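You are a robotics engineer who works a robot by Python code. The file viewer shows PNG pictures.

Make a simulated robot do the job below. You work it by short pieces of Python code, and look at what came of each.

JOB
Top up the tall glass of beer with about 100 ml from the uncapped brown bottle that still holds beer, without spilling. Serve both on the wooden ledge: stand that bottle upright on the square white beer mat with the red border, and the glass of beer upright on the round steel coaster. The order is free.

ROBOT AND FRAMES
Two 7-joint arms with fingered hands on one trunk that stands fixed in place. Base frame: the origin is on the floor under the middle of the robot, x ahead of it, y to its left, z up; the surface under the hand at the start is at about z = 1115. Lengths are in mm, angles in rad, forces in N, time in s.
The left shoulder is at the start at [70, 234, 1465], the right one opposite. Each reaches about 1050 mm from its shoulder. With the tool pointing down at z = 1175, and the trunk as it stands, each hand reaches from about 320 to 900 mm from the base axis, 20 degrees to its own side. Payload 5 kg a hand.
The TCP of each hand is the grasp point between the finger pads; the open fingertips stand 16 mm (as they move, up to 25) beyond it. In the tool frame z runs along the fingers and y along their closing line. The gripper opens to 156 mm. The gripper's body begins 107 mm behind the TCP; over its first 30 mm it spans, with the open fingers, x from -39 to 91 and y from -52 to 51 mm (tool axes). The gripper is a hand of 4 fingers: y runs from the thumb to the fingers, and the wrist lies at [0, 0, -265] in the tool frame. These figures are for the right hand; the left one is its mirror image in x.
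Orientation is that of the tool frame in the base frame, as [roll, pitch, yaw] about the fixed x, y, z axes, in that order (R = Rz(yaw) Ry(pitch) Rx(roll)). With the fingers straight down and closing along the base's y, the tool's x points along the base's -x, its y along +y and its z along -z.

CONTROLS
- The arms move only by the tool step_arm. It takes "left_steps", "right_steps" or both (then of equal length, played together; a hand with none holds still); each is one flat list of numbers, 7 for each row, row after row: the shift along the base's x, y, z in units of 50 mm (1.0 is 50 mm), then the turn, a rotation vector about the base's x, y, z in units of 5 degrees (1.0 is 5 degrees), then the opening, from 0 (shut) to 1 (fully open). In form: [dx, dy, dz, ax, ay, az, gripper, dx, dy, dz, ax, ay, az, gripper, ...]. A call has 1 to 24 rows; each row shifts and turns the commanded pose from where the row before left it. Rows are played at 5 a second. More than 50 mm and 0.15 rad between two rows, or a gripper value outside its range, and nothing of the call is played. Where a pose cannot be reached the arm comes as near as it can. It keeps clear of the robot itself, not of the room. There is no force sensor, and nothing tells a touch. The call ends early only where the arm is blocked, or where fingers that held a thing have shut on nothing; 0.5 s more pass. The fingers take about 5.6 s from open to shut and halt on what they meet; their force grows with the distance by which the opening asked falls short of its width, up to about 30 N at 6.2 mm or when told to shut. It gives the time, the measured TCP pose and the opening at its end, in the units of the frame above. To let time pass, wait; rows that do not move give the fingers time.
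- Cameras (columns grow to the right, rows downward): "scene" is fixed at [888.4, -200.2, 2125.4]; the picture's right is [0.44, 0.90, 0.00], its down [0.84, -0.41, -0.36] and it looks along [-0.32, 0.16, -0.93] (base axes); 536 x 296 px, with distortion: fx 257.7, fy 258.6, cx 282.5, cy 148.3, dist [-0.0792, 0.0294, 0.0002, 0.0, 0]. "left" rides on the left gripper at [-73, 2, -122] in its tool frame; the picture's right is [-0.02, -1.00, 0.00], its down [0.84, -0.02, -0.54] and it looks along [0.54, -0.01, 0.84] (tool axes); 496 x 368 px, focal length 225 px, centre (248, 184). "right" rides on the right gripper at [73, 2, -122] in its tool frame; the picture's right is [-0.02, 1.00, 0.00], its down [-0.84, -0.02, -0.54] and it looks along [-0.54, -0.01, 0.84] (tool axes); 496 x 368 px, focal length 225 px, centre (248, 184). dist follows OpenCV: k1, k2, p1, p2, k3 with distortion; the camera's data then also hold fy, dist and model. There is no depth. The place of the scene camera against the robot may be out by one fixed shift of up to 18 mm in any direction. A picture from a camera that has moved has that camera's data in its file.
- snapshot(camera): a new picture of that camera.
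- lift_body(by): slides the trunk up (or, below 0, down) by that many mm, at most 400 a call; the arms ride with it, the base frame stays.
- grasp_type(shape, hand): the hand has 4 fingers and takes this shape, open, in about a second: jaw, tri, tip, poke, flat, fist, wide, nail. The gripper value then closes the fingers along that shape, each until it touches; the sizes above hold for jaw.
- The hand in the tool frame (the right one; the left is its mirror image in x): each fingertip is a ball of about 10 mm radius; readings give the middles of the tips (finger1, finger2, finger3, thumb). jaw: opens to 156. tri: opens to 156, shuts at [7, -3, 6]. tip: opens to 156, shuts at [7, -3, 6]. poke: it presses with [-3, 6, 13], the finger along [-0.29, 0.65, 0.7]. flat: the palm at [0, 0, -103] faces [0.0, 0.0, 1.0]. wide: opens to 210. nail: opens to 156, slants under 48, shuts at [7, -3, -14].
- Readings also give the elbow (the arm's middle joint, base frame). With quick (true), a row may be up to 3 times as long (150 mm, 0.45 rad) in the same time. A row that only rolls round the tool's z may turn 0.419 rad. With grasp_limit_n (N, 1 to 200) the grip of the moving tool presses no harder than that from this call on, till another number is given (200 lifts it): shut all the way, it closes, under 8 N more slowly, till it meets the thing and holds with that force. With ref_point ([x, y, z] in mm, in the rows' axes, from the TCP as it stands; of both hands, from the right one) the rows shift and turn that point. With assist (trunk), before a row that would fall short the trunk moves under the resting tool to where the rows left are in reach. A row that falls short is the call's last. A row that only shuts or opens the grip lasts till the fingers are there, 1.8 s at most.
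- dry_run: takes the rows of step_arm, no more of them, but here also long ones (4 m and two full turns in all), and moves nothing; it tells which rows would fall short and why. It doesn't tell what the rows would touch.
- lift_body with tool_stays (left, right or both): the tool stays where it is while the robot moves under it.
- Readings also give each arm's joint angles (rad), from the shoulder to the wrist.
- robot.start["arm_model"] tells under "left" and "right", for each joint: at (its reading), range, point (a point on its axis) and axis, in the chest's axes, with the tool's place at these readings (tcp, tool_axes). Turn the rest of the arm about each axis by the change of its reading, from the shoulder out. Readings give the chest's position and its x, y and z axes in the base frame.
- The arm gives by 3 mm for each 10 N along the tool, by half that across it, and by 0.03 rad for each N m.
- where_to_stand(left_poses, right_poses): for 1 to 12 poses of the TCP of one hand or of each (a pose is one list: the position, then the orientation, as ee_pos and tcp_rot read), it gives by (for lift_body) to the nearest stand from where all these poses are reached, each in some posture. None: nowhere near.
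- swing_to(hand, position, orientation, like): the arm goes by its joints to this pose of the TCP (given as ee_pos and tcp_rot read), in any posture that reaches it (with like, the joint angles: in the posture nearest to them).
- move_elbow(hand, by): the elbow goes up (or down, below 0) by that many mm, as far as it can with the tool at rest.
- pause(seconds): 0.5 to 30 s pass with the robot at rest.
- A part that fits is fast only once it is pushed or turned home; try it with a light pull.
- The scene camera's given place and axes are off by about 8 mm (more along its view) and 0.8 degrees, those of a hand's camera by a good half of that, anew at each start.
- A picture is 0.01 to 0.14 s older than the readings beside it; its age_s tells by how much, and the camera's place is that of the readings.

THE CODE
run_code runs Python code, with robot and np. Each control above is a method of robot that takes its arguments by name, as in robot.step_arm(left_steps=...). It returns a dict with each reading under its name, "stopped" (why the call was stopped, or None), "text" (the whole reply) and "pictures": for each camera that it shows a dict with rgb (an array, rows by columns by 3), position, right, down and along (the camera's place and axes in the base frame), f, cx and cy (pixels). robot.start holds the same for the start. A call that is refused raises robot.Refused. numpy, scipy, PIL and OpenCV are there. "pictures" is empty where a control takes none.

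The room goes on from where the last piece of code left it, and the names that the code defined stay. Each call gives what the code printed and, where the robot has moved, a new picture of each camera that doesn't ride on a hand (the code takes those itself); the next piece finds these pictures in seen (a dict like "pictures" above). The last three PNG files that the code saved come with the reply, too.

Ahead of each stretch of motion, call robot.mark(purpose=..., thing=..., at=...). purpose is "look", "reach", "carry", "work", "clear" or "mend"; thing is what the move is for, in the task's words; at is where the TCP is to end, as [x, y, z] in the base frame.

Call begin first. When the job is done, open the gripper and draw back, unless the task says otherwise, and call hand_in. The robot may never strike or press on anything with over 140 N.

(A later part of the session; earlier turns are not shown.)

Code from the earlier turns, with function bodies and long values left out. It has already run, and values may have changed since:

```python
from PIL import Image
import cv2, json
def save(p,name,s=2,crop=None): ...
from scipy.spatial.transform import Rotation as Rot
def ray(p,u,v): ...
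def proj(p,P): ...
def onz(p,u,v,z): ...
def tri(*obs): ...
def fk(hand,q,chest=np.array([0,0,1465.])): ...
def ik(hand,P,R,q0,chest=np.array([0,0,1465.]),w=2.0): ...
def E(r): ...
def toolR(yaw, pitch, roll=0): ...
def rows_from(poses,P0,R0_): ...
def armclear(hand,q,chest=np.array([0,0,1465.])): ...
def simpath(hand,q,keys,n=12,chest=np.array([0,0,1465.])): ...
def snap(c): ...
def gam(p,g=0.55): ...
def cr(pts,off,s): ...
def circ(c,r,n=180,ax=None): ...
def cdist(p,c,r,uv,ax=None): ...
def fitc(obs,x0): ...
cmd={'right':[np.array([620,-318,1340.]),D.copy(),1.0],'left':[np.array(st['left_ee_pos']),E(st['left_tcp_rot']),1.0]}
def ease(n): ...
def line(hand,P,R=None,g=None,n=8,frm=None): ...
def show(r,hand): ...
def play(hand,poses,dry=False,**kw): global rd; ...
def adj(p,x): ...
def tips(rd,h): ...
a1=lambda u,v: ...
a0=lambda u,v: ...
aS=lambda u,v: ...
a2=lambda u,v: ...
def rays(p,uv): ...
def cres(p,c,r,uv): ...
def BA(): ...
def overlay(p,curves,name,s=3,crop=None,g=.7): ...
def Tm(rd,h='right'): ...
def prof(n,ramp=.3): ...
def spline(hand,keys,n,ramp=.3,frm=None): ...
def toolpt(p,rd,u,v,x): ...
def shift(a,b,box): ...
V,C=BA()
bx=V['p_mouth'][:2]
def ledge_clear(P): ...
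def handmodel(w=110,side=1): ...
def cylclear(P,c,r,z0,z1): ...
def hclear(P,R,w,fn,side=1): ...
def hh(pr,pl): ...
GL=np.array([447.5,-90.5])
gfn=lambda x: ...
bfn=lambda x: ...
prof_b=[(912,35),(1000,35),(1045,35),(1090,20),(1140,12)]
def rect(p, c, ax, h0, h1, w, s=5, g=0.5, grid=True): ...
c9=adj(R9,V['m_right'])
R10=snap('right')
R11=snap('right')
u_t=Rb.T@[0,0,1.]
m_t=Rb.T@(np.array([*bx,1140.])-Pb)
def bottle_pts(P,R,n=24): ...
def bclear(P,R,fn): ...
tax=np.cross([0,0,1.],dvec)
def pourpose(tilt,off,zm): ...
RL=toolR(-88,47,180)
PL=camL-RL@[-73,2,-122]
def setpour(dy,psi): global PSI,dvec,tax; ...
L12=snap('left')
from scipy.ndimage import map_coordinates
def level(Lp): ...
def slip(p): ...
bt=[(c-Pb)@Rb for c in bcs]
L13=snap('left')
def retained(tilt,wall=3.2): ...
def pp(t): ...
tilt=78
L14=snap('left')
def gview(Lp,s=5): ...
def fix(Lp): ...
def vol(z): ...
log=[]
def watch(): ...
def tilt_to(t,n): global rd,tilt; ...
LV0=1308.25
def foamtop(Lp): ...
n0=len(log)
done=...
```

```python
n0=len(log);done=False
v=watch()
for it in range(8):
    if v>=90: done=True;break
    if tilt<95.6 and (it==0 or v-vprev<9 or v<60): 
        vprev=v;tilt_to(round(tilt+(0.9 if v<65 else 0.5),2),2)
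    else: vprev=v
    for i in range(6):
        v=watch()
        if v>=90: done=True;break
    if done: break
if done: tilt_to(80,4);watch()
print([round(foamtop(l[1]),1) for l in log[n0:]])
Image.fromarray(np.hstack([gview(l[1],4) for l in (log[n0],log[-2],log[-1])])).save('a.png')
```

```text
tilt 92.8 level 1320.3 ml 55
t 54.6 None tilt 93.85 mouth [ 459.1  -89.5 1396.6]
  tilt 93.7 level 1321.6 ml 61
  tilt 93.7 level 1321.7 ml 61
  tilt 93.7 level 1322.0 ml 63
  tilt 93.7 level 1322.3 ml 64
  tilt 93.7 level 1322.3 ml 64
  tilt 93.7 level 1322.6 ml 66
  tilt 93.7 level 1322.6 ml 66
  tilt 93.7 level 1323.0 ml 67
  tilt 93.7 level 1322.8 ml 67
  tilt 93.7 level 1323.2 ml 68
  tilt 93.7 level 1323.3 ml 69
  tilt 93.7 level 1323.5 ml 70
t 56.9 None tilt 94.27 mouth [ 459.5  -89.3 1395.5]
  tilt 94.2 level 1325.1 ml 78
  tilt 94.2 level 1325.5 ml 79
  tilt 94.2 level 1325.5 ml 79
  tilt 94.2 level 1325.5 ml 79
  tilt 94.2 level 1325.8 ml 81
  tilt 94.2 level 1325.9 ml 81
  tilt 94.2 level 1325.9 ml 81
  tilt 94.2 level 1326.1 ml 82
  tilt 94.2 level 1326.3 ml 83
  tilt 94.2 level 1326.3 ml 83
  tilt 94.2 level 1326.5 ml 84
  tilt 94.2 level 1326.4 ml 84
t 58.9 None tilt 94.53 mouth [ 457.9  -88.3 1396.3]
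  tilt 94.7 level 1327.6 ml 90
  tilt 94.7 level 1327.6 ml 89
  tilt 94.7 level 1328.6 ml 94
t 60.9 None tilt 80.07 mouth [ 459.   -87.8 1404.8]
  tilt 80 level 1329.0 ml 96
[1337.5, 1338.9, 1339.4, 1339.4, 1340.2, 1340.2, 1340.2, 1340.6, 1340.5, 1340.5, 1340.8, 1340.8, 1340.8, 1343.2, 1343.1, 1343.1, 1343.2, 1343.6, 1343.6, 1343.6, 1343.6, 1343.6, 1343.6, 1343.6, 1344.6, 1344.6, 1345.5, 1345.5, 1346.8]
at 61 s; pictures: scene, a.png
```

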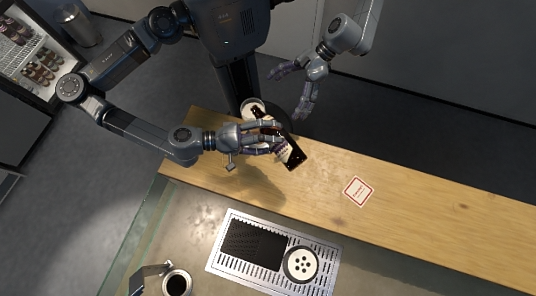

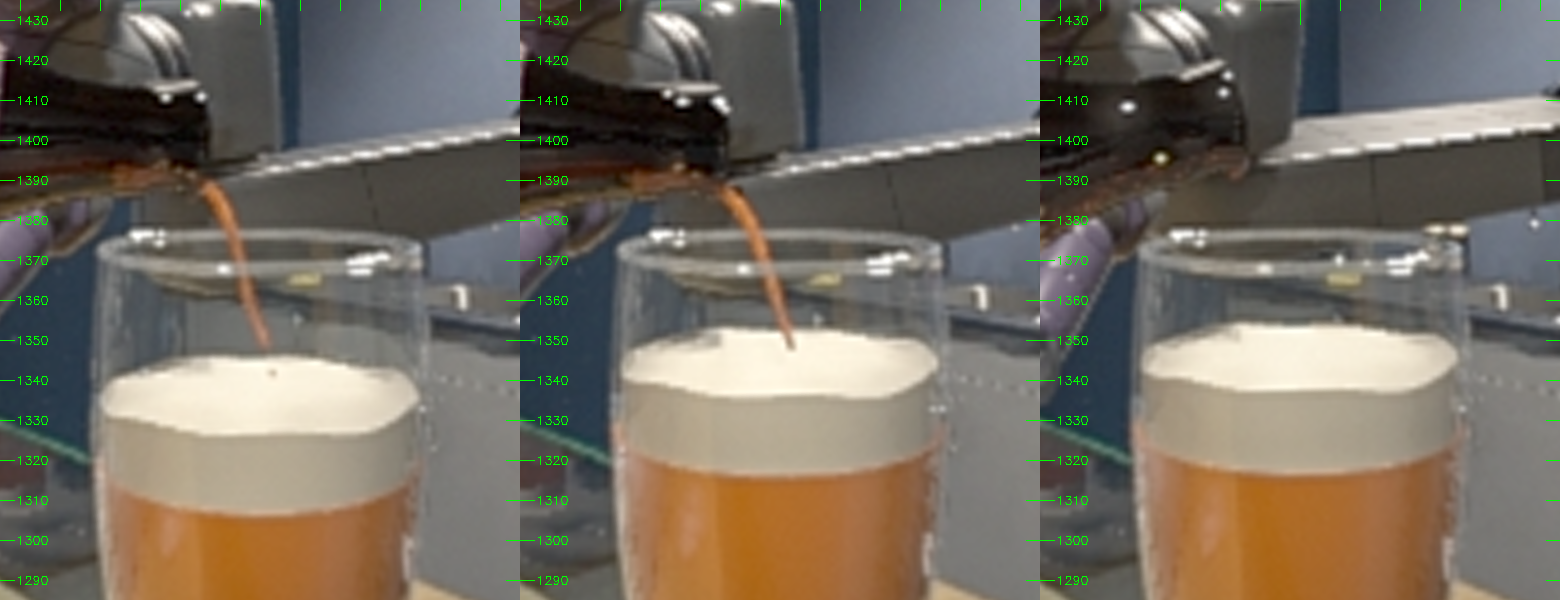

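```python
watch();show(rd,'right');rd15=rd
MAT=np.array([818,157.5])
def armglass(q,chest,hand='right'):
    p,R,pts=fk(hand,q,chest);ch=[pts[1],pts[2],pts[3],pts[4],pts[5],p]
    return round(min(gfn(a+(b-a)*t) for a,b in zip(ch[:-1],ch[1:]) for t in np.linspace(0,1,20)))
def placepose(yaw,z):
    R=toolR(yaw,30);o=R@m_t;return (np.array([MAT[0]-o[0],MAT[1]-o[1],z]),R,0.0)
q15=np.array(rd15['right_joint angles'])
def follow(hand,q,ps,chest):
    out=[]
    for p in ps:
        q,e=ik(hand,p[0],p[1],q,chest);out.append((q,e))
    return out
for cz in (1464,1545):
  ch=np.array([0,0,cz*1.])
  for yaw in (40,50,60,70,80,90):
    ps=[pp(t) for t in (80,70,60,50,35)];ps+=line('right',*placepose(yaw,1228)[:2],0,10,frm=ps[-1])
    o=follow('right',q15,ps,ch);q=o[-1][0];pts=fk('right',q,ch)[2]
    print(cz,yaw,q.round(2),round(o[-1][1],1),pts[3].round(),pts[4].round(),pts[5].round(),armglass(q,ch))
```

```text
tilt 80 level 1328.9 ml 96
t 60.9 stopped None pos [577.8, -72.0, 1384.3] rot [-1.781, 0.078, -0.349] w 57.6 
 tips [[21.8, 37.1, 5.5], [-21.8, 37.3, 5.9], [-21.3, -38.0, 5.8], [22.2, -37.7, 5.7]] 
 q [0.862, 1.382, -1.042, 2.089, -0.445, 0.564, -1.319] elb [150.9, -571.8, 1418.6] chest [0.4, 0.3, 1463.9]
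 err [ 0.213  0.036 -0.406] [-0.211 -0.164 -0.196]
1464 40 [ 2.    0.14 -2.53  1.36 -0.61 -0.13  1.4 ] 0.0 [ 399. -263. 1587.] [ 506. -199. 1524.] [ 639.    8. 1360.] 107
1464 50 [ 1.64  0.38 -1.98  1.23 -1.06  0.2   1.23] 0.0 [ 407. -337. 1474.] [ 520. -266. 1435.] [ 667.  -21. 1360.] 115
1464 60 [ 1.42  0.41 -1.69  1.13 -0.92  0.42  0.75] 0.0 [ 401. -342. 1410.] [ 521. -278. 1379.] [ 701.  -45. 1360.] 131
1464 70 [ 1.34  0.35 -1.56  0.98 -0.8   0.64  0.45] 0.0 [ 402. -323. 1386.] [ 528. -270. 1358.] [ 738.  -62. 1360.] 143
1464 80 [ 1.32  0.24 -1.51  0.75 -0.7   0.89  0.22] 0.0 [ 409. -286. 1381.] [ 540. -248. 1352.] [ 777.  -73. 1360.] 136
1464 90 [ 1.35  0.02 -1.51  0.34 -0.61  1.2  -0.01] 0.0 [ 414. -209. 1387.] [ 549. -199. 1357.] [ 818.  -76. 1360.] 74
1545 40 [ 1.71  0.24 -2.34  1.33 -0.25 -0.23  0.74] 0.0 [ 417. -293. 1569.] [ 511. -222. 1495.] [ 639.    8. 1360.] 101
1545 50 [ 1.51  0.35 -2.04  1.18 -0.71  0.07  0.82] 0.0 [ 409. -325. 1508.] [ 516. -258. 1451.] [ 667.  -21. 1360.] 113
1545 60 [ 1.3   0.36 -1.71  1.06 -0.76  0.35  0.52] 0.0 [ 396. -328. 1450.] [ 512. -268. 1403.] [ 701.  -45. 1360.] 123
1545 70 [ 1.23  0.3  -1.59  0.89 -0.69  0.6   0.26] 0.0 [ 396. -306. 1431.] [ 519. -258. 1386.] [ 738.  -62. 1360.] 131
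1545 80 [ 1.23  0.18 -1.55  0.63 -0.62  0.87  0.05] 0.0 [ 402. -263. 1428.] [ 530. -233. 1384.] [ 777.  -73. 1360.] 118
1545 90 [ 1.37 -0.09 -2.57  0.25  0.51  1.17 -0.26] 2.5 [ 406. -185. 1447.] [ 541. -172. 1418.] [ 814.  -77. 1361.] 76
at 62 s; pictures: none, as the robot has not moved
```

```python
SL=handmodel(156,-1);XL=SL[:,:3]@RL.T+PL;lfn=lambda x:float((np.linalg.norm(XL-x,axis=1)-SL[:,3]).min())
def tR(t,yaw): return Rot.from_rotvec(tax*np.radians(t)).as_matrix()@toolR(yaw,30)
keys=[(pp(62)[0]+[5,0,4],pp(62)[1],0),(np.array([612,-62,1342.]),tR(35,104),0),(np.array([680,-15,1315.]),tR(6,88),0),(np.array([775,105,1280.]),tR(0,70),0),placepose(66,1250)]
ps=spline('right',keys,22,.22)
ch=np.array([0,0,1464.]);o=follow('right',q15,ps,ch)
T=np.array([[*p[0].round(),round(np.degrees(np.arccos(min(1,(p[1]@u_t)[2])))),bclear(p[0],p[1],ledge_clear),bclear(p[0],p[1],gfn),bclear(p[0],p[1],lfn),hclear(p[0],p[1],60,gfn),hh(p,cmd['left']),armglass(q,ch)] for p,(q,e) in zip(ps,o)]);print(T)
play('right',ps,dry=True)
ok=T[:,5].min()>8 and T[:,6].min()>25 and T[:,7].min()>20 and T[:,9].min()>90 and 'every row' in robot.dry_run(right_steps=rows_from(ps,*cmd['right'][:2]))['text']
if ok:
    robot.mark(purpose='carry',thing='brown bottle to the square white beer mat with the red border',at=[float(x) for x in placepose(66,1227)[0].round()])
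    play('right',ps);rd16=rd;P,R=Tm(rd)
    R16=snap('right');S16=snap('scene')
    mq=np.array([V['p_m%d'%i] for i in (1,2,3,4,1)]);mq[:,2]=1119;mcur=np.concatenate([np.linspace(a,b,15) for a,b in zip(mq[:-1],mq[1:])])
    overlay(adj(R16,V['m_right']),[c@R.T+P for c in bt]+[mcur],'r.png',2,g=.7)
    overlay(adj(S16,V['m_scene']),[c[::2]@R.T+P for c in bt[:1]]+[mcur],'s.png',10,(325,160,405,220))
```

```text
[[ 578.   -72.  1384.    80.   215.5    8.6   48.1   33.    69.    78. ]
 [ 578.   -72.  1383.    78.   210.6    9.4   47.9   32.    69.    79. ]
 [ 579.   -72.  1378.    74.   199.6   11.4   47.7   30.    70.    80. ]
 [ 581.   -72.  1372.    68.   183.4   15.8   47.9   29.    71.    83. ]
 [ 585.   -72.  1364.    60.   165.7   22.7   48.7   28.    72.    88. ]
 [ 591.   -70.  1357.    53.   149.4   33.1   49.3   29.    72.    96. ]
 [ 599.   -67.  1351.    45.   135.    46.6   50.8   33.    71.   105. ]
 [ 608.   -64.  1344.    38.   122.9   62.4   53.9   38.    70.   115. ]
 [ 618.   -59.  1338.    31.   113.    79.5   58.1   45.    70.   127. ]
 [ 631.   -52.  1333.    23.   105.2   99.8   64.9   54.    69.   140. ]
 [ 645.   -42.  1327.    16.    99.3  120.8   74.9   67.    70.   154. ]
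 [ 661.   -31.  1322.    10.    94.5  142.5   87.9   84.    69.   168. ]
 [ 677.   -17.  1316.     6.    89.6  164.5  103.3  103.    74.   181. ]
 [ 695.     0.  1310.     4.    84.   188.3  120.1  120.    79.   192. ]
 [ 715.    25.  1303.     3.    78.4  216.9  140.   143.    85.   200. ]
 [ 736.    54.  1296.     1.    72.   249.1  161.6  147.   104.   185. ]
 [ 758.    83.  1288.     0.    64.1  282.9  188.   146.   123.   172. ]
 [ 779.   110.  1278.     0.    53.9  315.4  215.8  151.   133.   160. ]
 [ 798.   132.  1265.     0.    41.1  342.7  241.2  161.   132.   151. ]
 [ 810.   146.  1255.     0.    31.3  360.6  258.7  169.   132.   144. ]
 [ 815.   153.  1251.     0.    27.   368.3  266.3  173.   132.   141. ]
 [ 816.   153.  1250.     0.    26.4  369.5  267.5  174.   132.   141. ]]
max step 37.7507799665632 0.1404596797364174
every row is in reach
right fingertips at the last pose, as now bent (base frame): [[780.0, 163.0, 1228.0], [789.0, 183.0, 1266.0], [857.0, 153.0, 1266.0], [848.0, 133.0, 1228.0]]
at 62 s; pictures: scene
```

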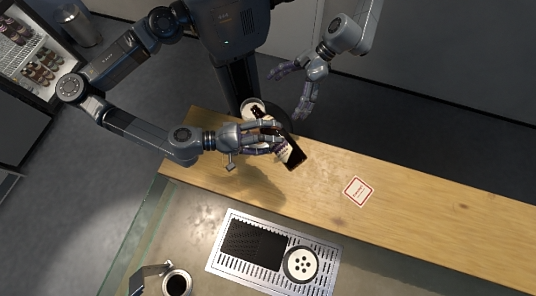

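```python
robot.mark(purpose='carry',thing='brown bottle to the square white beer mat with the red border',at=[float(x) for x in placepose(66,1227)[0].round()])
play('right',ps);rd16=rd;P,R=Tm(rd)
R16=snap('right');S16=snap('scene')
mq=np.array([V['p_m%d'%i] for i in (1,2,3,4,1)]);mq[:,2]=1119;mcur=np.concatenate([np.linspace(a,b,15) for a,b in zip(mq[:-1],mq[1:])])
overlay(adj(R16,V['m_right']),[c@R.T+P for c in bt]+[mcur],'r.png',2,g=.7)
overlay(adj(S16,V['m_scene']),[c[::2]@R.T+P for c in bt[:1]]+[mcur],'s.png',10,(325,160,405,220))
watch();save(log[-1][1],'l.png')
```

```text
t 66.8 stopped None pos [815.2, 154.5, 1249.1] rot [-3.129, 1.044, -1.98] w 57.4 
 tips [[21.8, 37.1, 5.5], [-21.8, 37.3, 5.9], [-21.3, -38.0, 5.8], [22.2, -37.7, 5.7]] 
 q [1.391, 0.387, -1.592, 1.068, -0.878, 0.564, 0.607] elb [400.7, -336.6, 1406.3] chest [0.4, -1.3, 1465.3]
 err [-0.621  1.039 -0.9  ] [-0.313 -0.257 -0.07 ]
  tilt 80 level 1327.1 ml 87
at 67 s; pictures: scene, r.png, s.png, l.png
```

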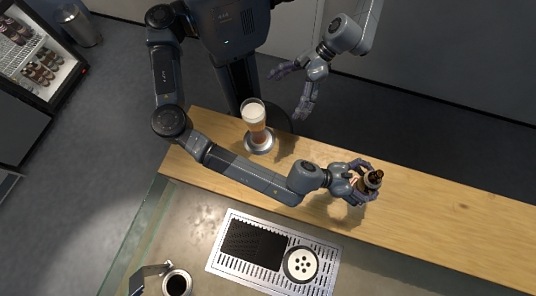

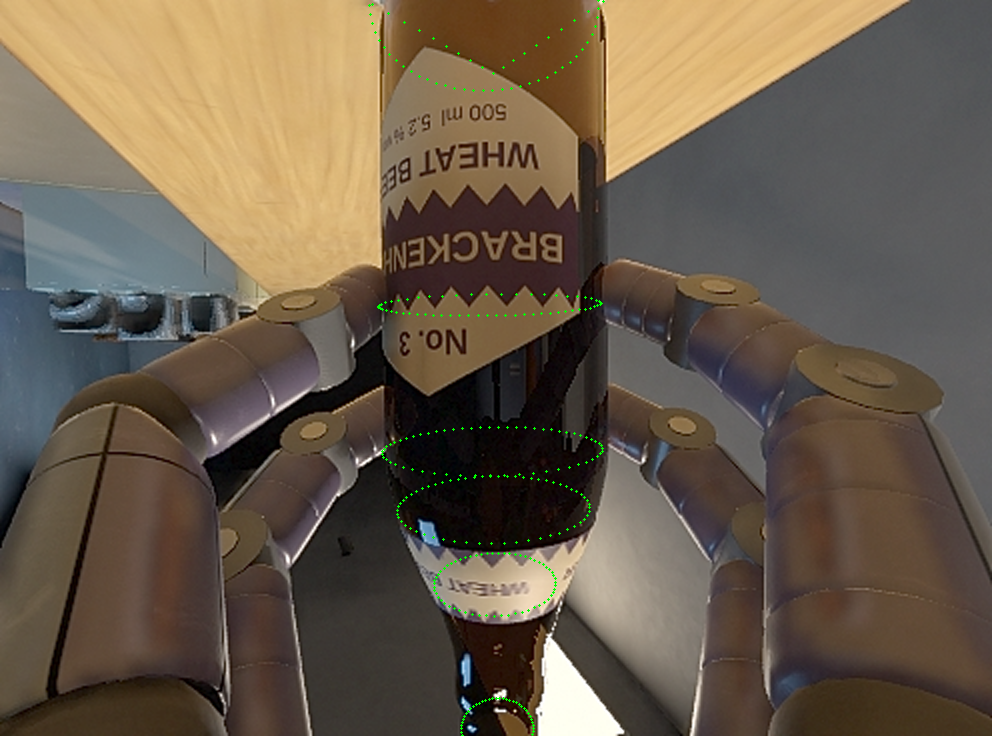

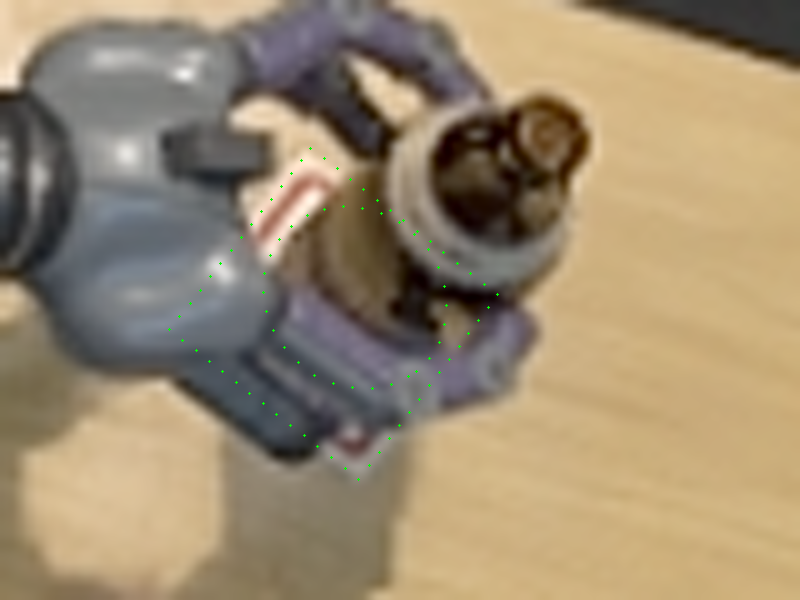

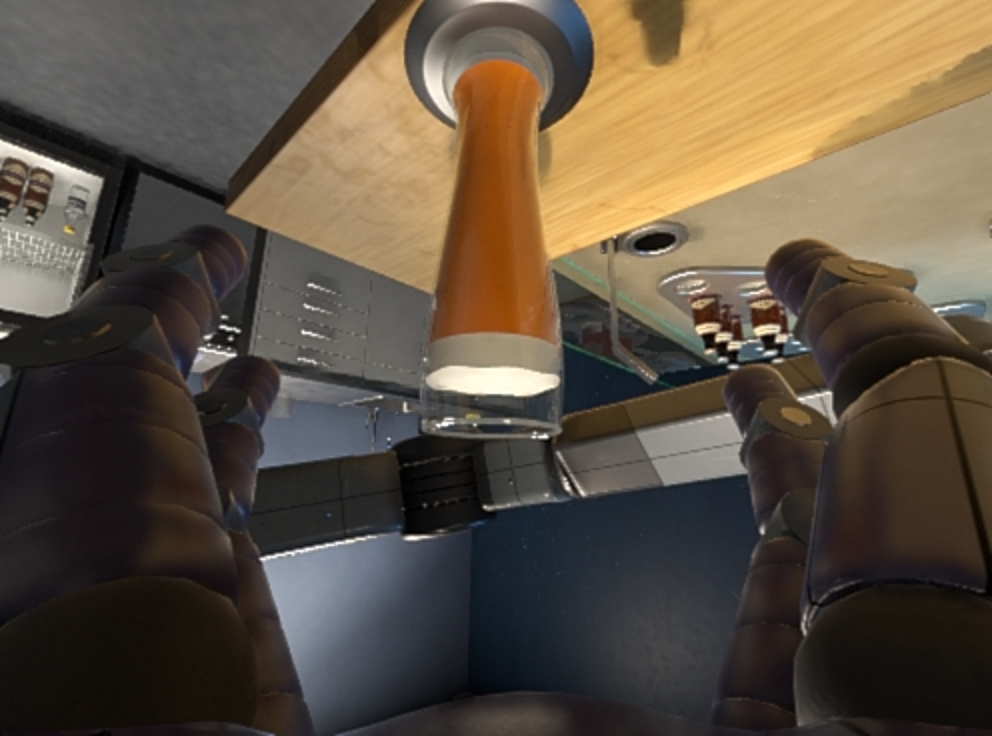

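```python
P,R=Tm(rd16);m=P+R@m_t;u=R@u_t
A=rect(adj(R11,V['m_right']),[*bx,912],[0,0,1],15,90,42,9,.5)
B=rect(adj(R16,V['m_right']),m-228*u,u,15,90,42,9,.5)
Image.fromarray(np.hstack([A,B])).save('a.png')
watch();print(foamtop(log[-1][1]))
Image.fromarray(np.hstack([gview(fix(L14),6),gview(log[-1][1],6)])).save('b.png')
```

```text
tilt 80 level 1327.1 ml 87
1345.3799999999483
at 67 s; pictures: a.png, b.png
```

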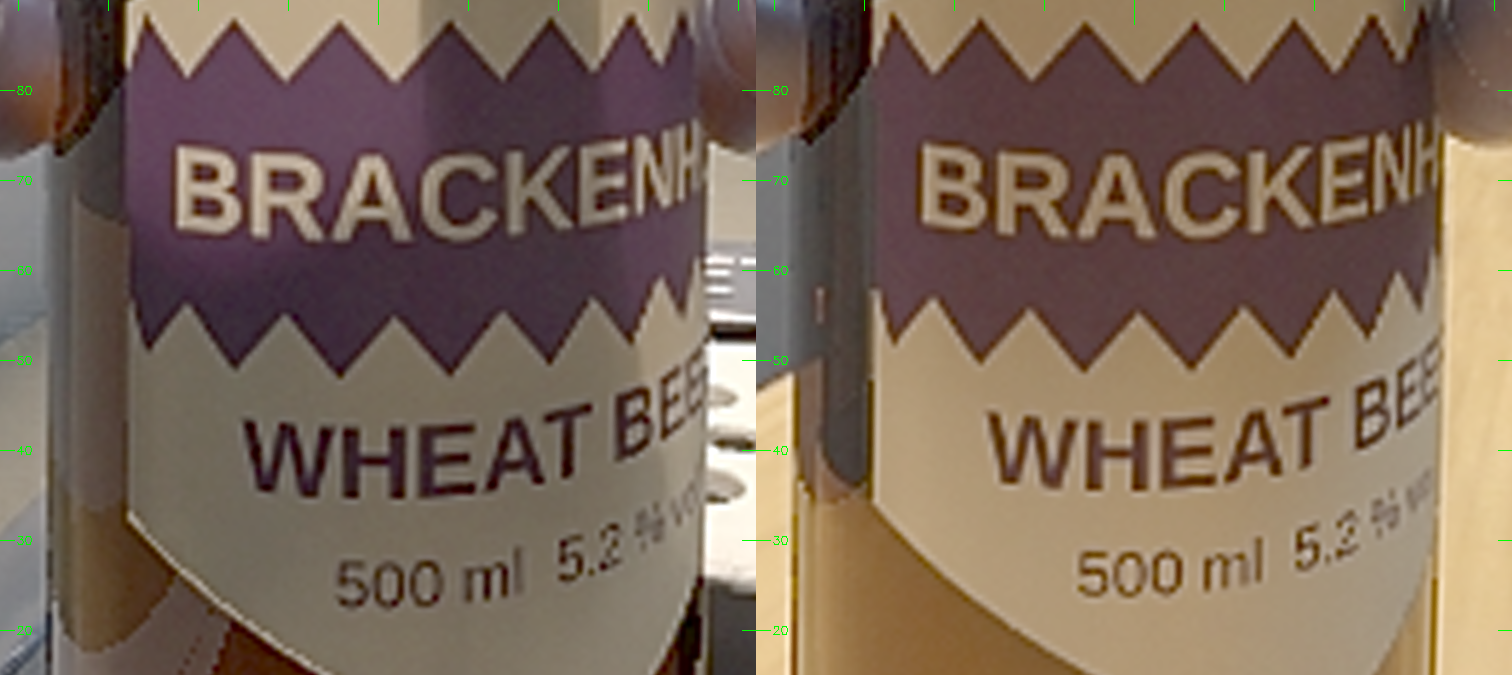

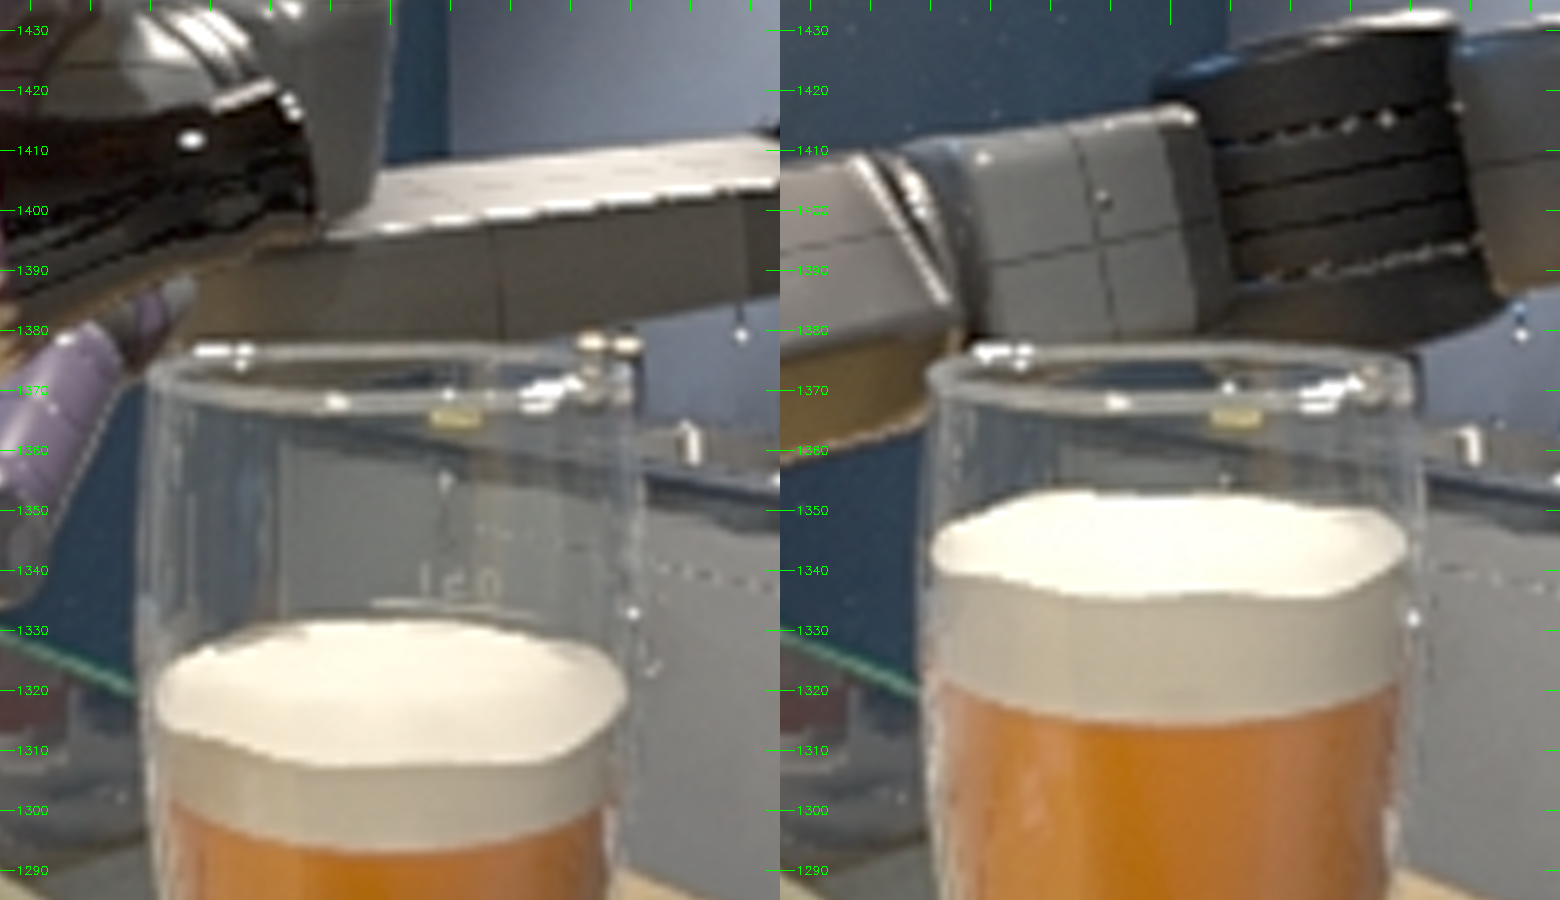

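```python
fr=[snap('right') for i in range(8)]
Ra=dict(fr[0]);Ra['rgb']=np.mean([f['rgb'].astype(float) for f in fr],0)
# same hand-to-bottle geometry as at the grasp
for k in ('position','right','down','along'): Ra[k]=R11[k]
c11=adj(R11,V['m_right']);ca=adj(Ra,V['m_right']);c10=adj(R10,V['m_right'])
def strip(c,zs,box=(280,52,310,140),s=12):
    a=c['rgb'][box[1]:box[3],box[0]:box[2]].astype(np.float32);a=np.clip(255*(a/150.)**.7,0,255).astype(np.uint8);a=cv2.resize(a,None,fx=s,fy=s,interpolation=cv2.INTER_CUBIC)
    for z in zs:
        for u,v in (proj(c,circ([*bx,z],32.8,60))-box[:2])*s: cv2.circle(a,(int(u),int(v)),1,(0,255,0),-1)
    return a
Image.fromarray(np.hstack([strip(c10,[983]),strip(c11,[983]),strip(ca,[955]),strip(ca,[])])).save('a.png')
Image.fromarray(np.hstack([strip(c9,[983],(262,55,290,95),20)])).save('b.png')
watch()
```

```text
tilt 80 level 1327.2 ml 88
at 67 s; pictures: a.png, b.png
```

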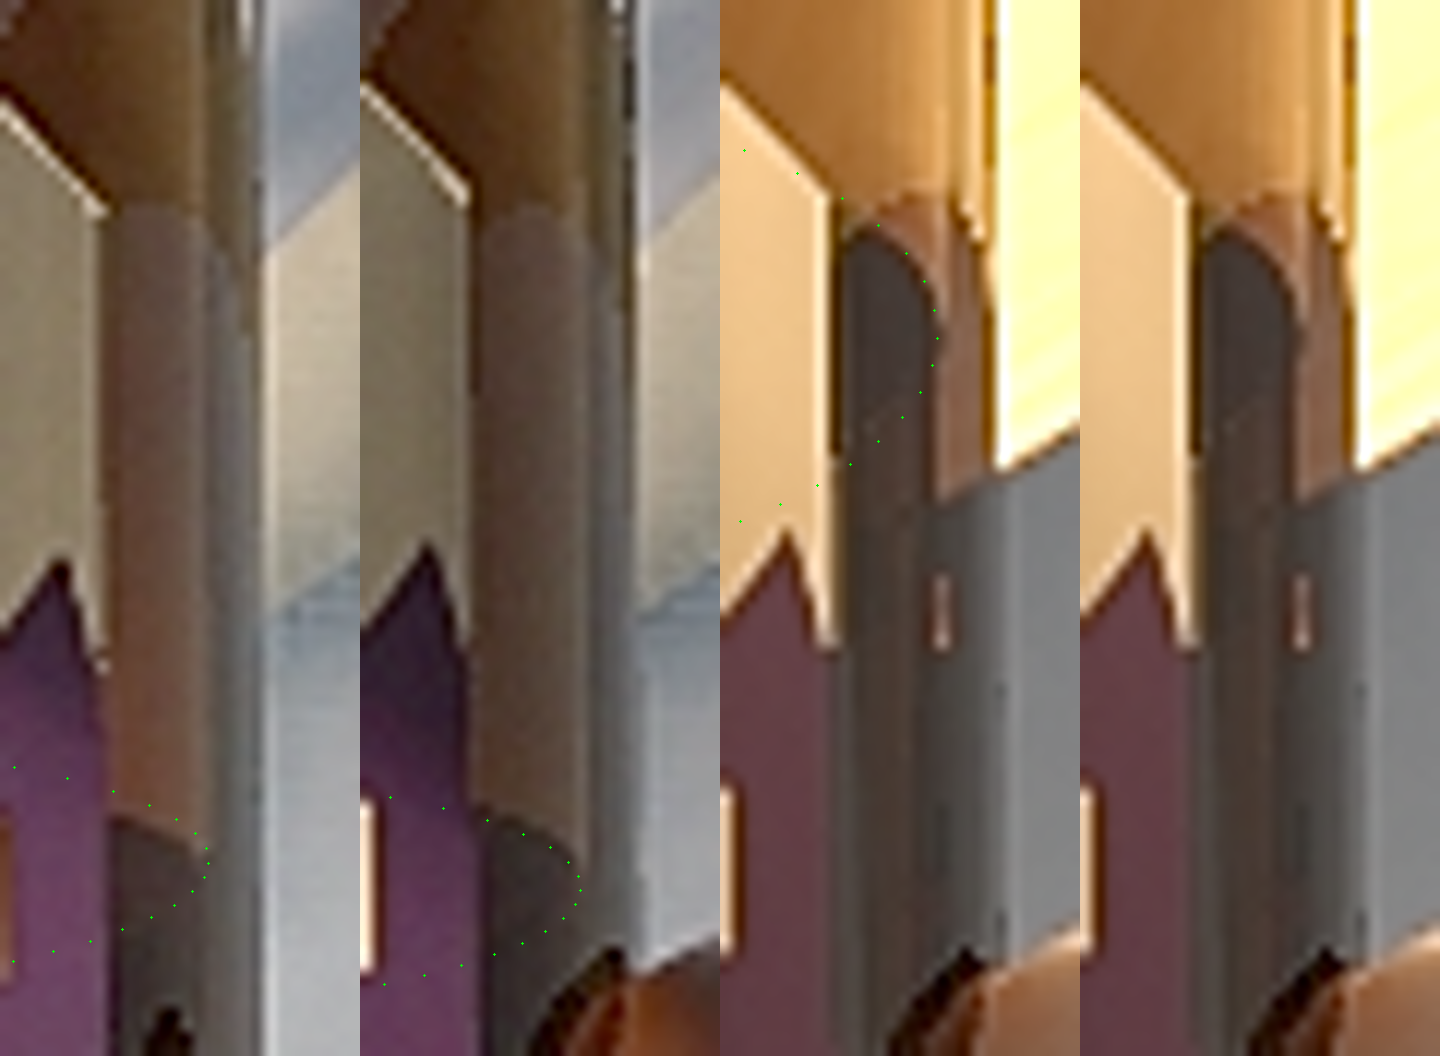

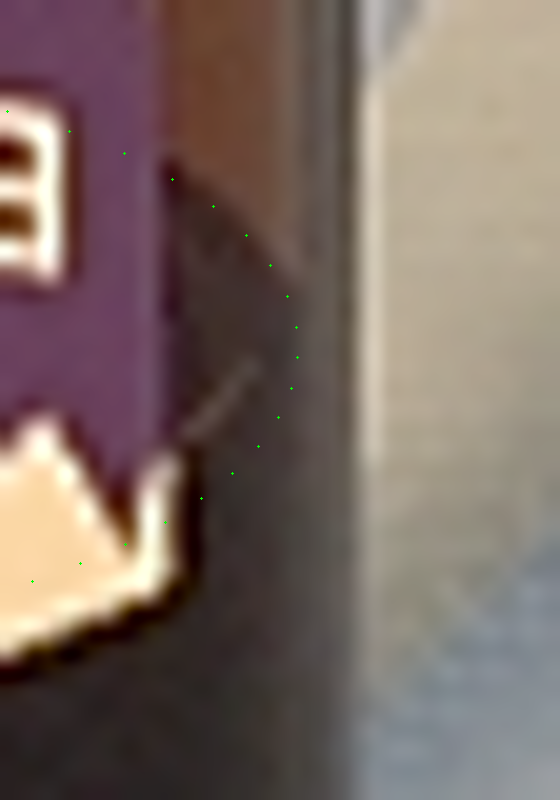

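```python
p=placepose(66,1227)
play('right',line('right',p[0],p[1],0,6));rd17=rd
R17=snap('right');S17=snap('scene');P,R=Tm(rd)
print(shift(R16,R17,(200,50,285,190)))
overlay(adj(R17,V['m_right']),[c@R.T+P for c in bt[:1]]+[mcur],'r.png',5,(150,0,350,110),g=.7)
overlay(adj(S17,V['m_scene']),[c[::2]@R.T+P for c in bt[:1]]+[mcur],'s.png',10,(325,160,405,220))
```

```text
t 68.3 stopped None pos [815.0, 153.7, 1227.6] rot [3.14, 1.047, -1.993] w 57.4 
 tips [[21.8, 37.1, 5.5], [-21.8, 37.3, 5.9], [-21.3, -38.0, 5.8], [22.2, -37.7, 5.7]] 
 q [1.351, 0.379, -1.581, 1.047, -0.869, 0.557, 0.569] elb [401.5, -330.9, 1393.0] chest [0.0, -1.5, 1465.3]
 err [-0.821  0.239  0.6  ] [ 0.008  0.046 -0.111]
[-0.084  0.179]
at 68 s; pictures: scene, r.png, s.png
```

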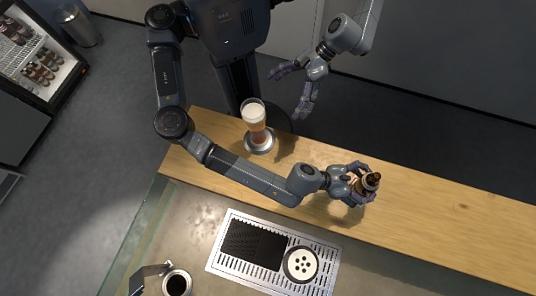

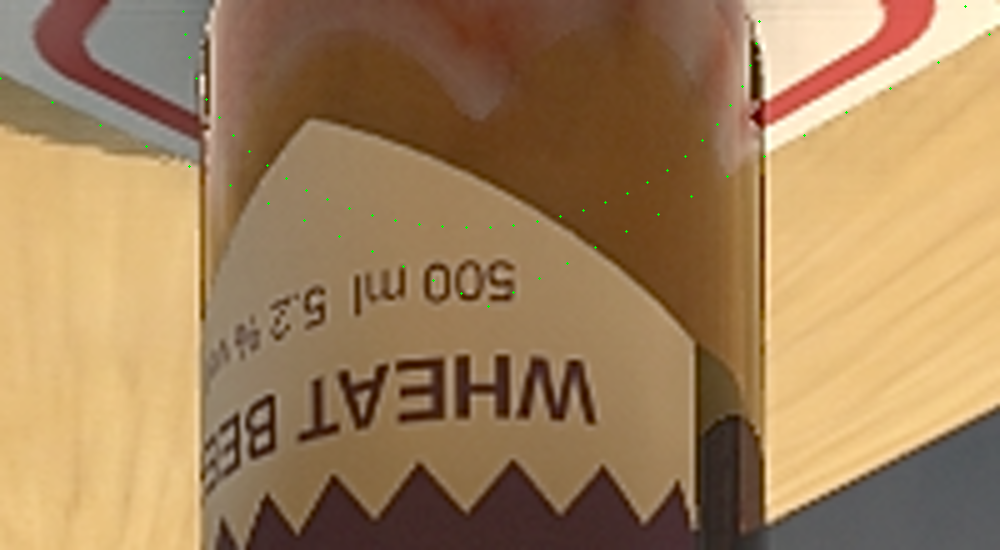

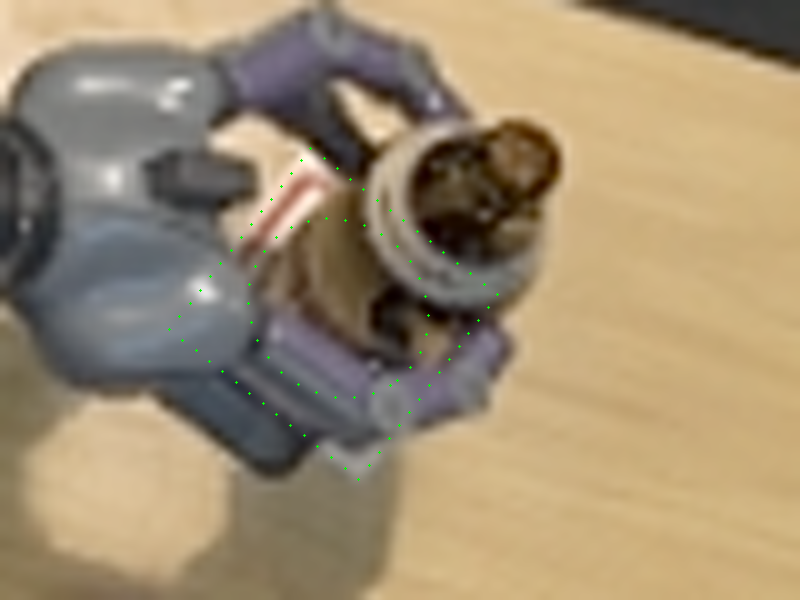

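```python
p=placepose(66,1225)
play('right',[p]);R18=snap('right');print(shift(R16,R18,(200,50,285,190)))
robot.mark(purpose='clear',thing='brown bottle',at=[760,30,1310])
play('right',[(p[0],p[1],108/156)]);rd19=rd
R19=snap('right');P,R=Tm(rd)
overlay(adj(R19,V['m_right']),[circ([*MAT,z+207],r,60) for z,r in prof_b]+[mcur],'r.png',2,g=.7)
psr=spline('right',[(p[0]-70*p[1][:,2],p[1],.85),(np.array([760,30,1310.]),p[1],1.0)],8,.35)
PL2=PL+[-50,100,30];psl=spline('left',[(PL2,RL,1.0)],8,.35)
b2=lambda x:min(cylclear(x,MAT,35.3,1119,1267),cylclear(x,MAT,25,1119,1297),cylclear(x,MAT,15,1119,1347))
o=follow('right',np.array(rd['right_joint angles']),psr,ch)
for a,b,(q,e) in zip(psr,psl,o): print(a[0].round(),hclear(a[0],a[1],105,b2),armglass(q,ch),hclear(b[0],b[1],156,gfn,-1),hh(a,b))
print(robot.dry_run(right_steps=rows_from(psr,*cmd['right'][:2]),left_steps=rows_from(psl,*cmd['left'][:2]))['text'])
```

```text
t 68.7 stopped None pos [815.1, 153.8, 1227.5] rot [-3.142, 1.047, -1.991] w 57.4 
 tips [[21.8, 37.1, 5.5], [-21.8, 37.3, 5.9], [-21.3, -38.0, 5.8], [22.2, -37.7, 5.7]] 
 q [1.351, 0.379, -1.581, 1.045, -0.867, 0.559, 0.567] elb [401.5, -330.9, 1393.0] chest [-0.1, -1.3, 1465.3]
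 err [-0.721  0.339  2.5  ] [-0.006  0.015 -0.056]
[-0.032  0.426]
t 70.8 stopped None pos [816.2, 152.9, 1224.5] rot [3.138, 1.047, -1.993] w 105.3 
 tips [[22.0, 62.7, 6.5], [-21.8, 62.8, 5.6], [-21.8, -62.8, 6.2], [22.9, -64.2, 5.8]] 
 q [1.346, 0.375, -1.58, 1.04, -0.866, 0.559, 0.562] elb [401.1, -333.4, 1389.6] chest [0.3, -0.4, 1465.1]
 err [ 0.379 -0.561 -0.5  ] [ 0.032  0.099 -0.012]
[ 815.  151. 1226.] 17 140 86 133
[ 809.  137. 1235.] 16 146 93 143
[ 798.  114. 1249.] 23 155 104 164
[ 788.   90. 1265.] 41 164 118 182
[ 777.   67. 1282.] 65 173 134 185
[ 767.   45. 1298.] 90 183 150 190
[ 761.   32. 1308.] 104 189 160 193
[ 760.   30. 1310.] 106 190 161 193
every row is in reach
left fingertips at the last pose, as now bent (base frame): [[307.0, 143.0, 1370.0], [308.0, 111.0, 1400.0], [484.0, 117.0, 1400.0], [483.0, 150.0, 1370.0]]
right fingertips at the last pose, as now bent (base frame): [[700.0, 51.0, 1287.0], [709.0, 71.0, 1326.0], [824.0, 20.0, 1326.0], [816.0, -1.0, 1287.0]]
at 71 s; pictures: scene, r.png
```

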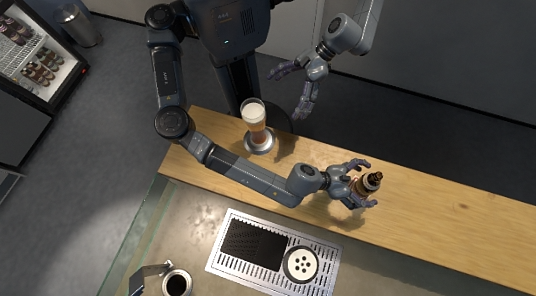

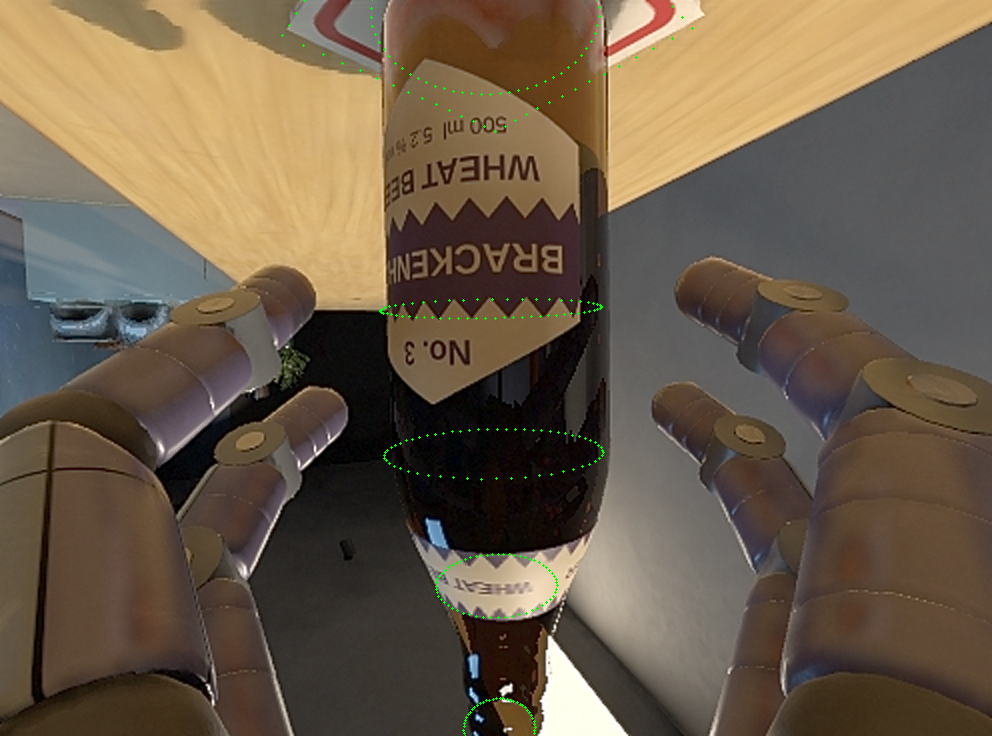

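```python
watch()
robot.mark(purpose='clear',thing='brown bottle and glass of beer',at=[760,30,1310])
rd=robot.step_arm(right_steps=rows_from(psr,*cmd['right'][:2]),left_steps=rows_from(psl,*cmd['left'][:2]))
cmd['right']=list(psr[-1]);cmd['left']=list(psl[-1]);show(rd,'right');show(rd,'left')
save(snap('scene'),'s.png',5,(190,80,420,296));save(snap('left')['rgb'][::-1,::-1],'l.png');save(gam(snap('right'),.7)[::-1,::-1],'r.png')
```

```text
tilt 80 level 1326.9 ml 86
t 73.2 stopped None pos [758.4, 29.5, 1310.2] rot [3.138, 1.044, -1.991] w 155.4 
 tips [[21.0, 87.6, 5.3], [-22.5, 87.9, 6.4], [-22.3, -87.0, 7.1], [21.7, -87.9, 6.0]] 
 q [1.466, 0.775, -1.576, 1.438, -0.885, 0.634, 0.668] elb [341.6, -455.7, 1438.8] chest [0.7, -0.3, 1465.5]
 err [-1.6 -0.5  0.2] [-0.125  0.169  0.102]
t 73.2 stopped None pos [396.7, 134.4, 1388.9] rot [-3.136, -0.75, -1.54] w 156.0 
 tips [[-21.5, 87.7, 6.5], [22.3, 88.0, 6.0], [22.3, -87.9, 6.6], [-21.7, -87.7, 5.4]] 
 q [0.129, 1.354, 0.162, 2.262, -1.011, 1.405, 0.78] elb [111.3, 578.9, 1398.1] chest [0.7, -0.3, 1465.5]
 err [ 1.578 -0.501  0.339] [ 0.036 -0.233 -0.017]
at 73 s; pictures: scene, s.png, l.png, r.png
```

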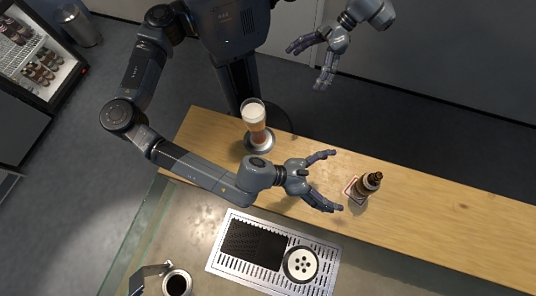

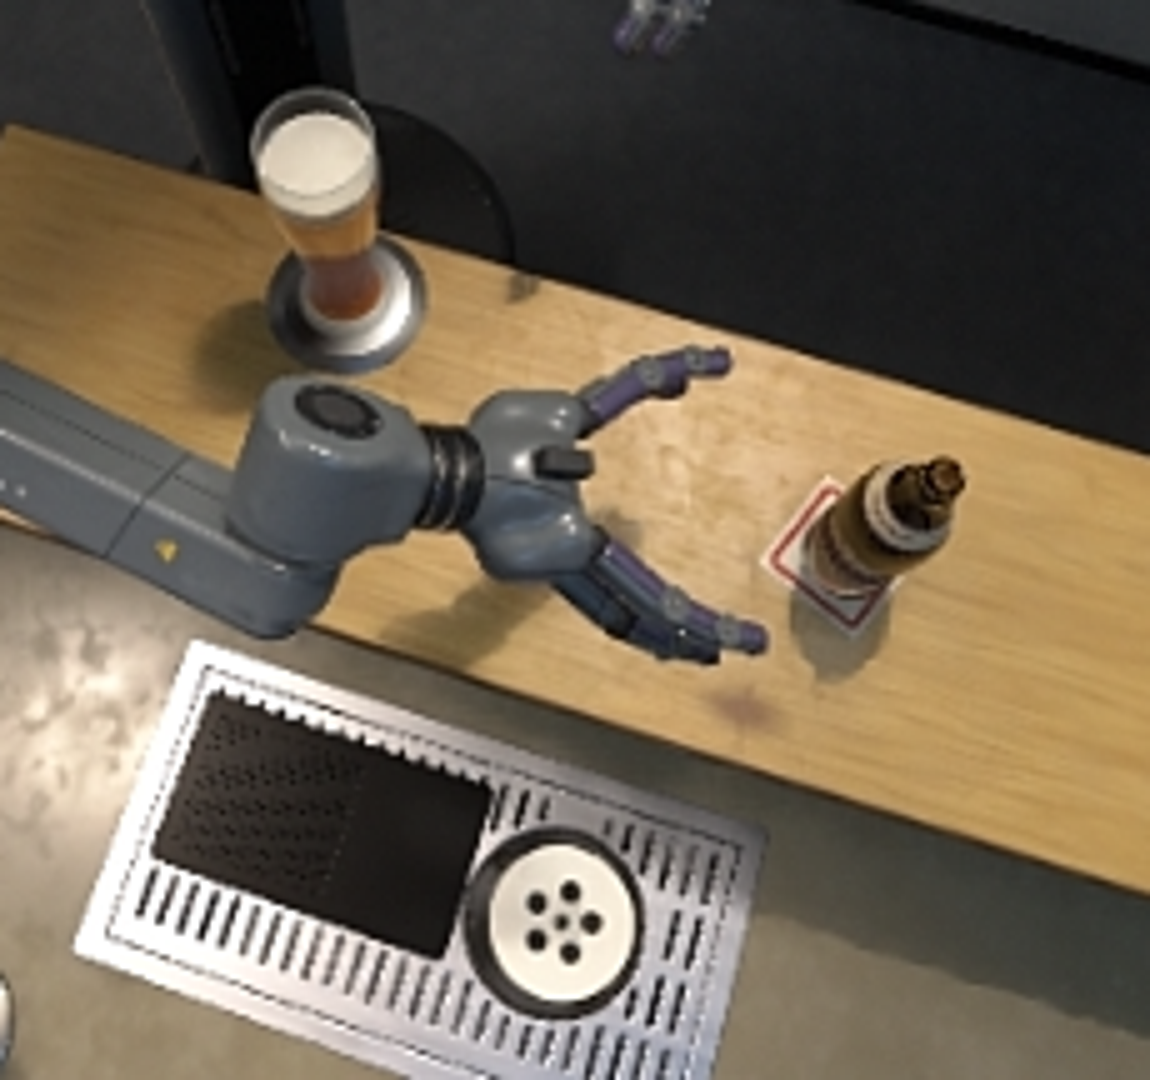

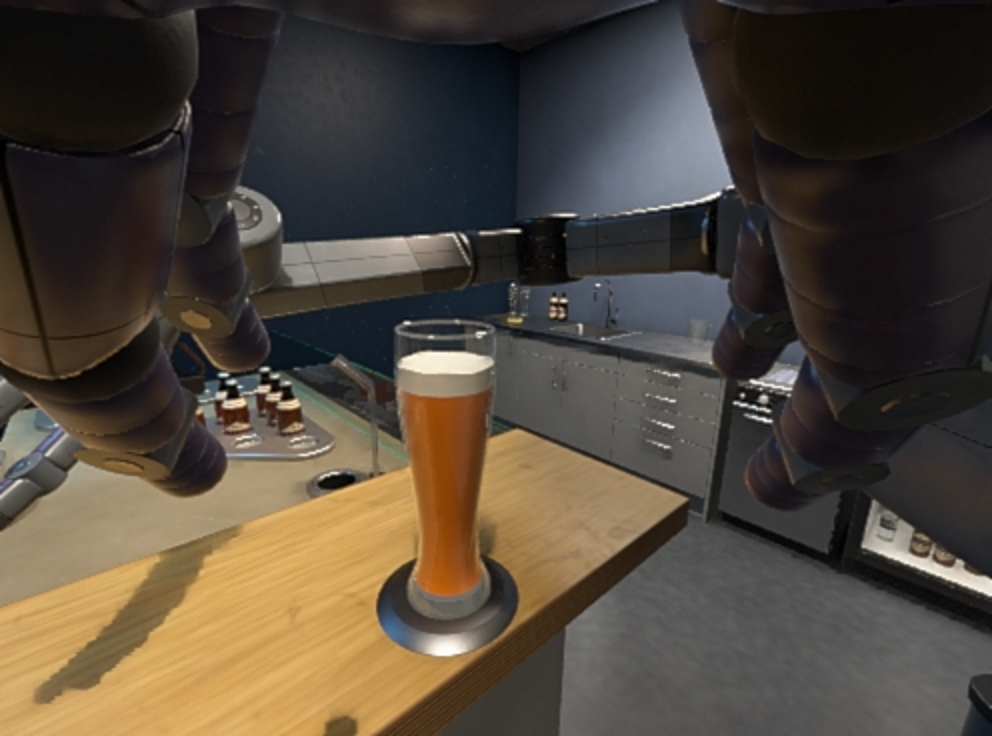

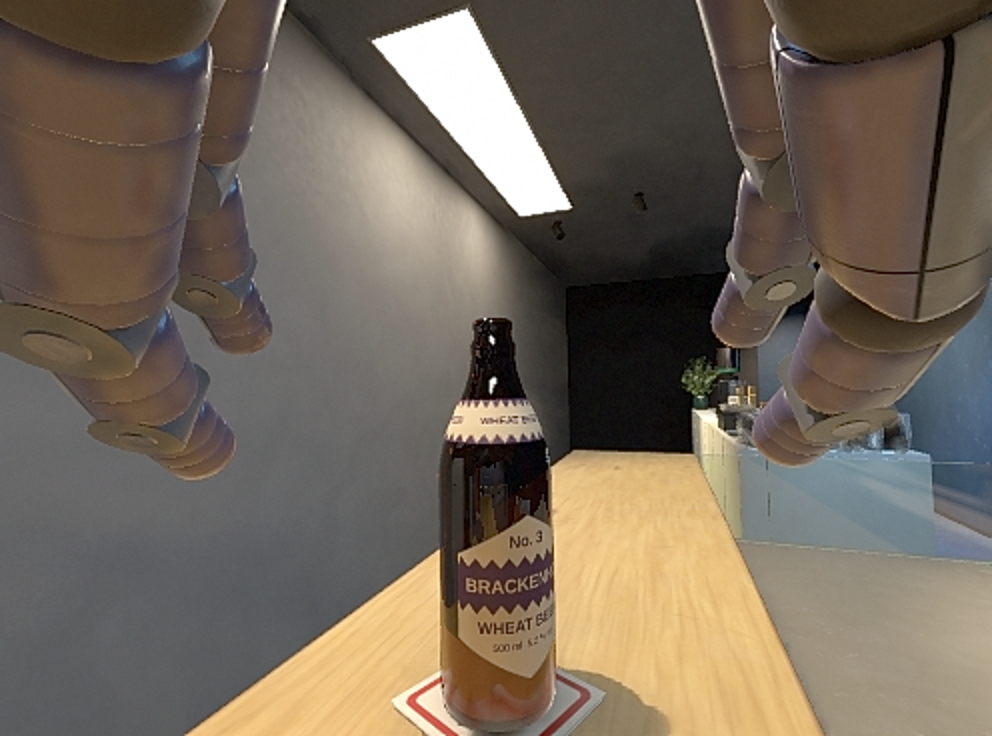

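Request:
hand_in()

```text
Handed in.
```

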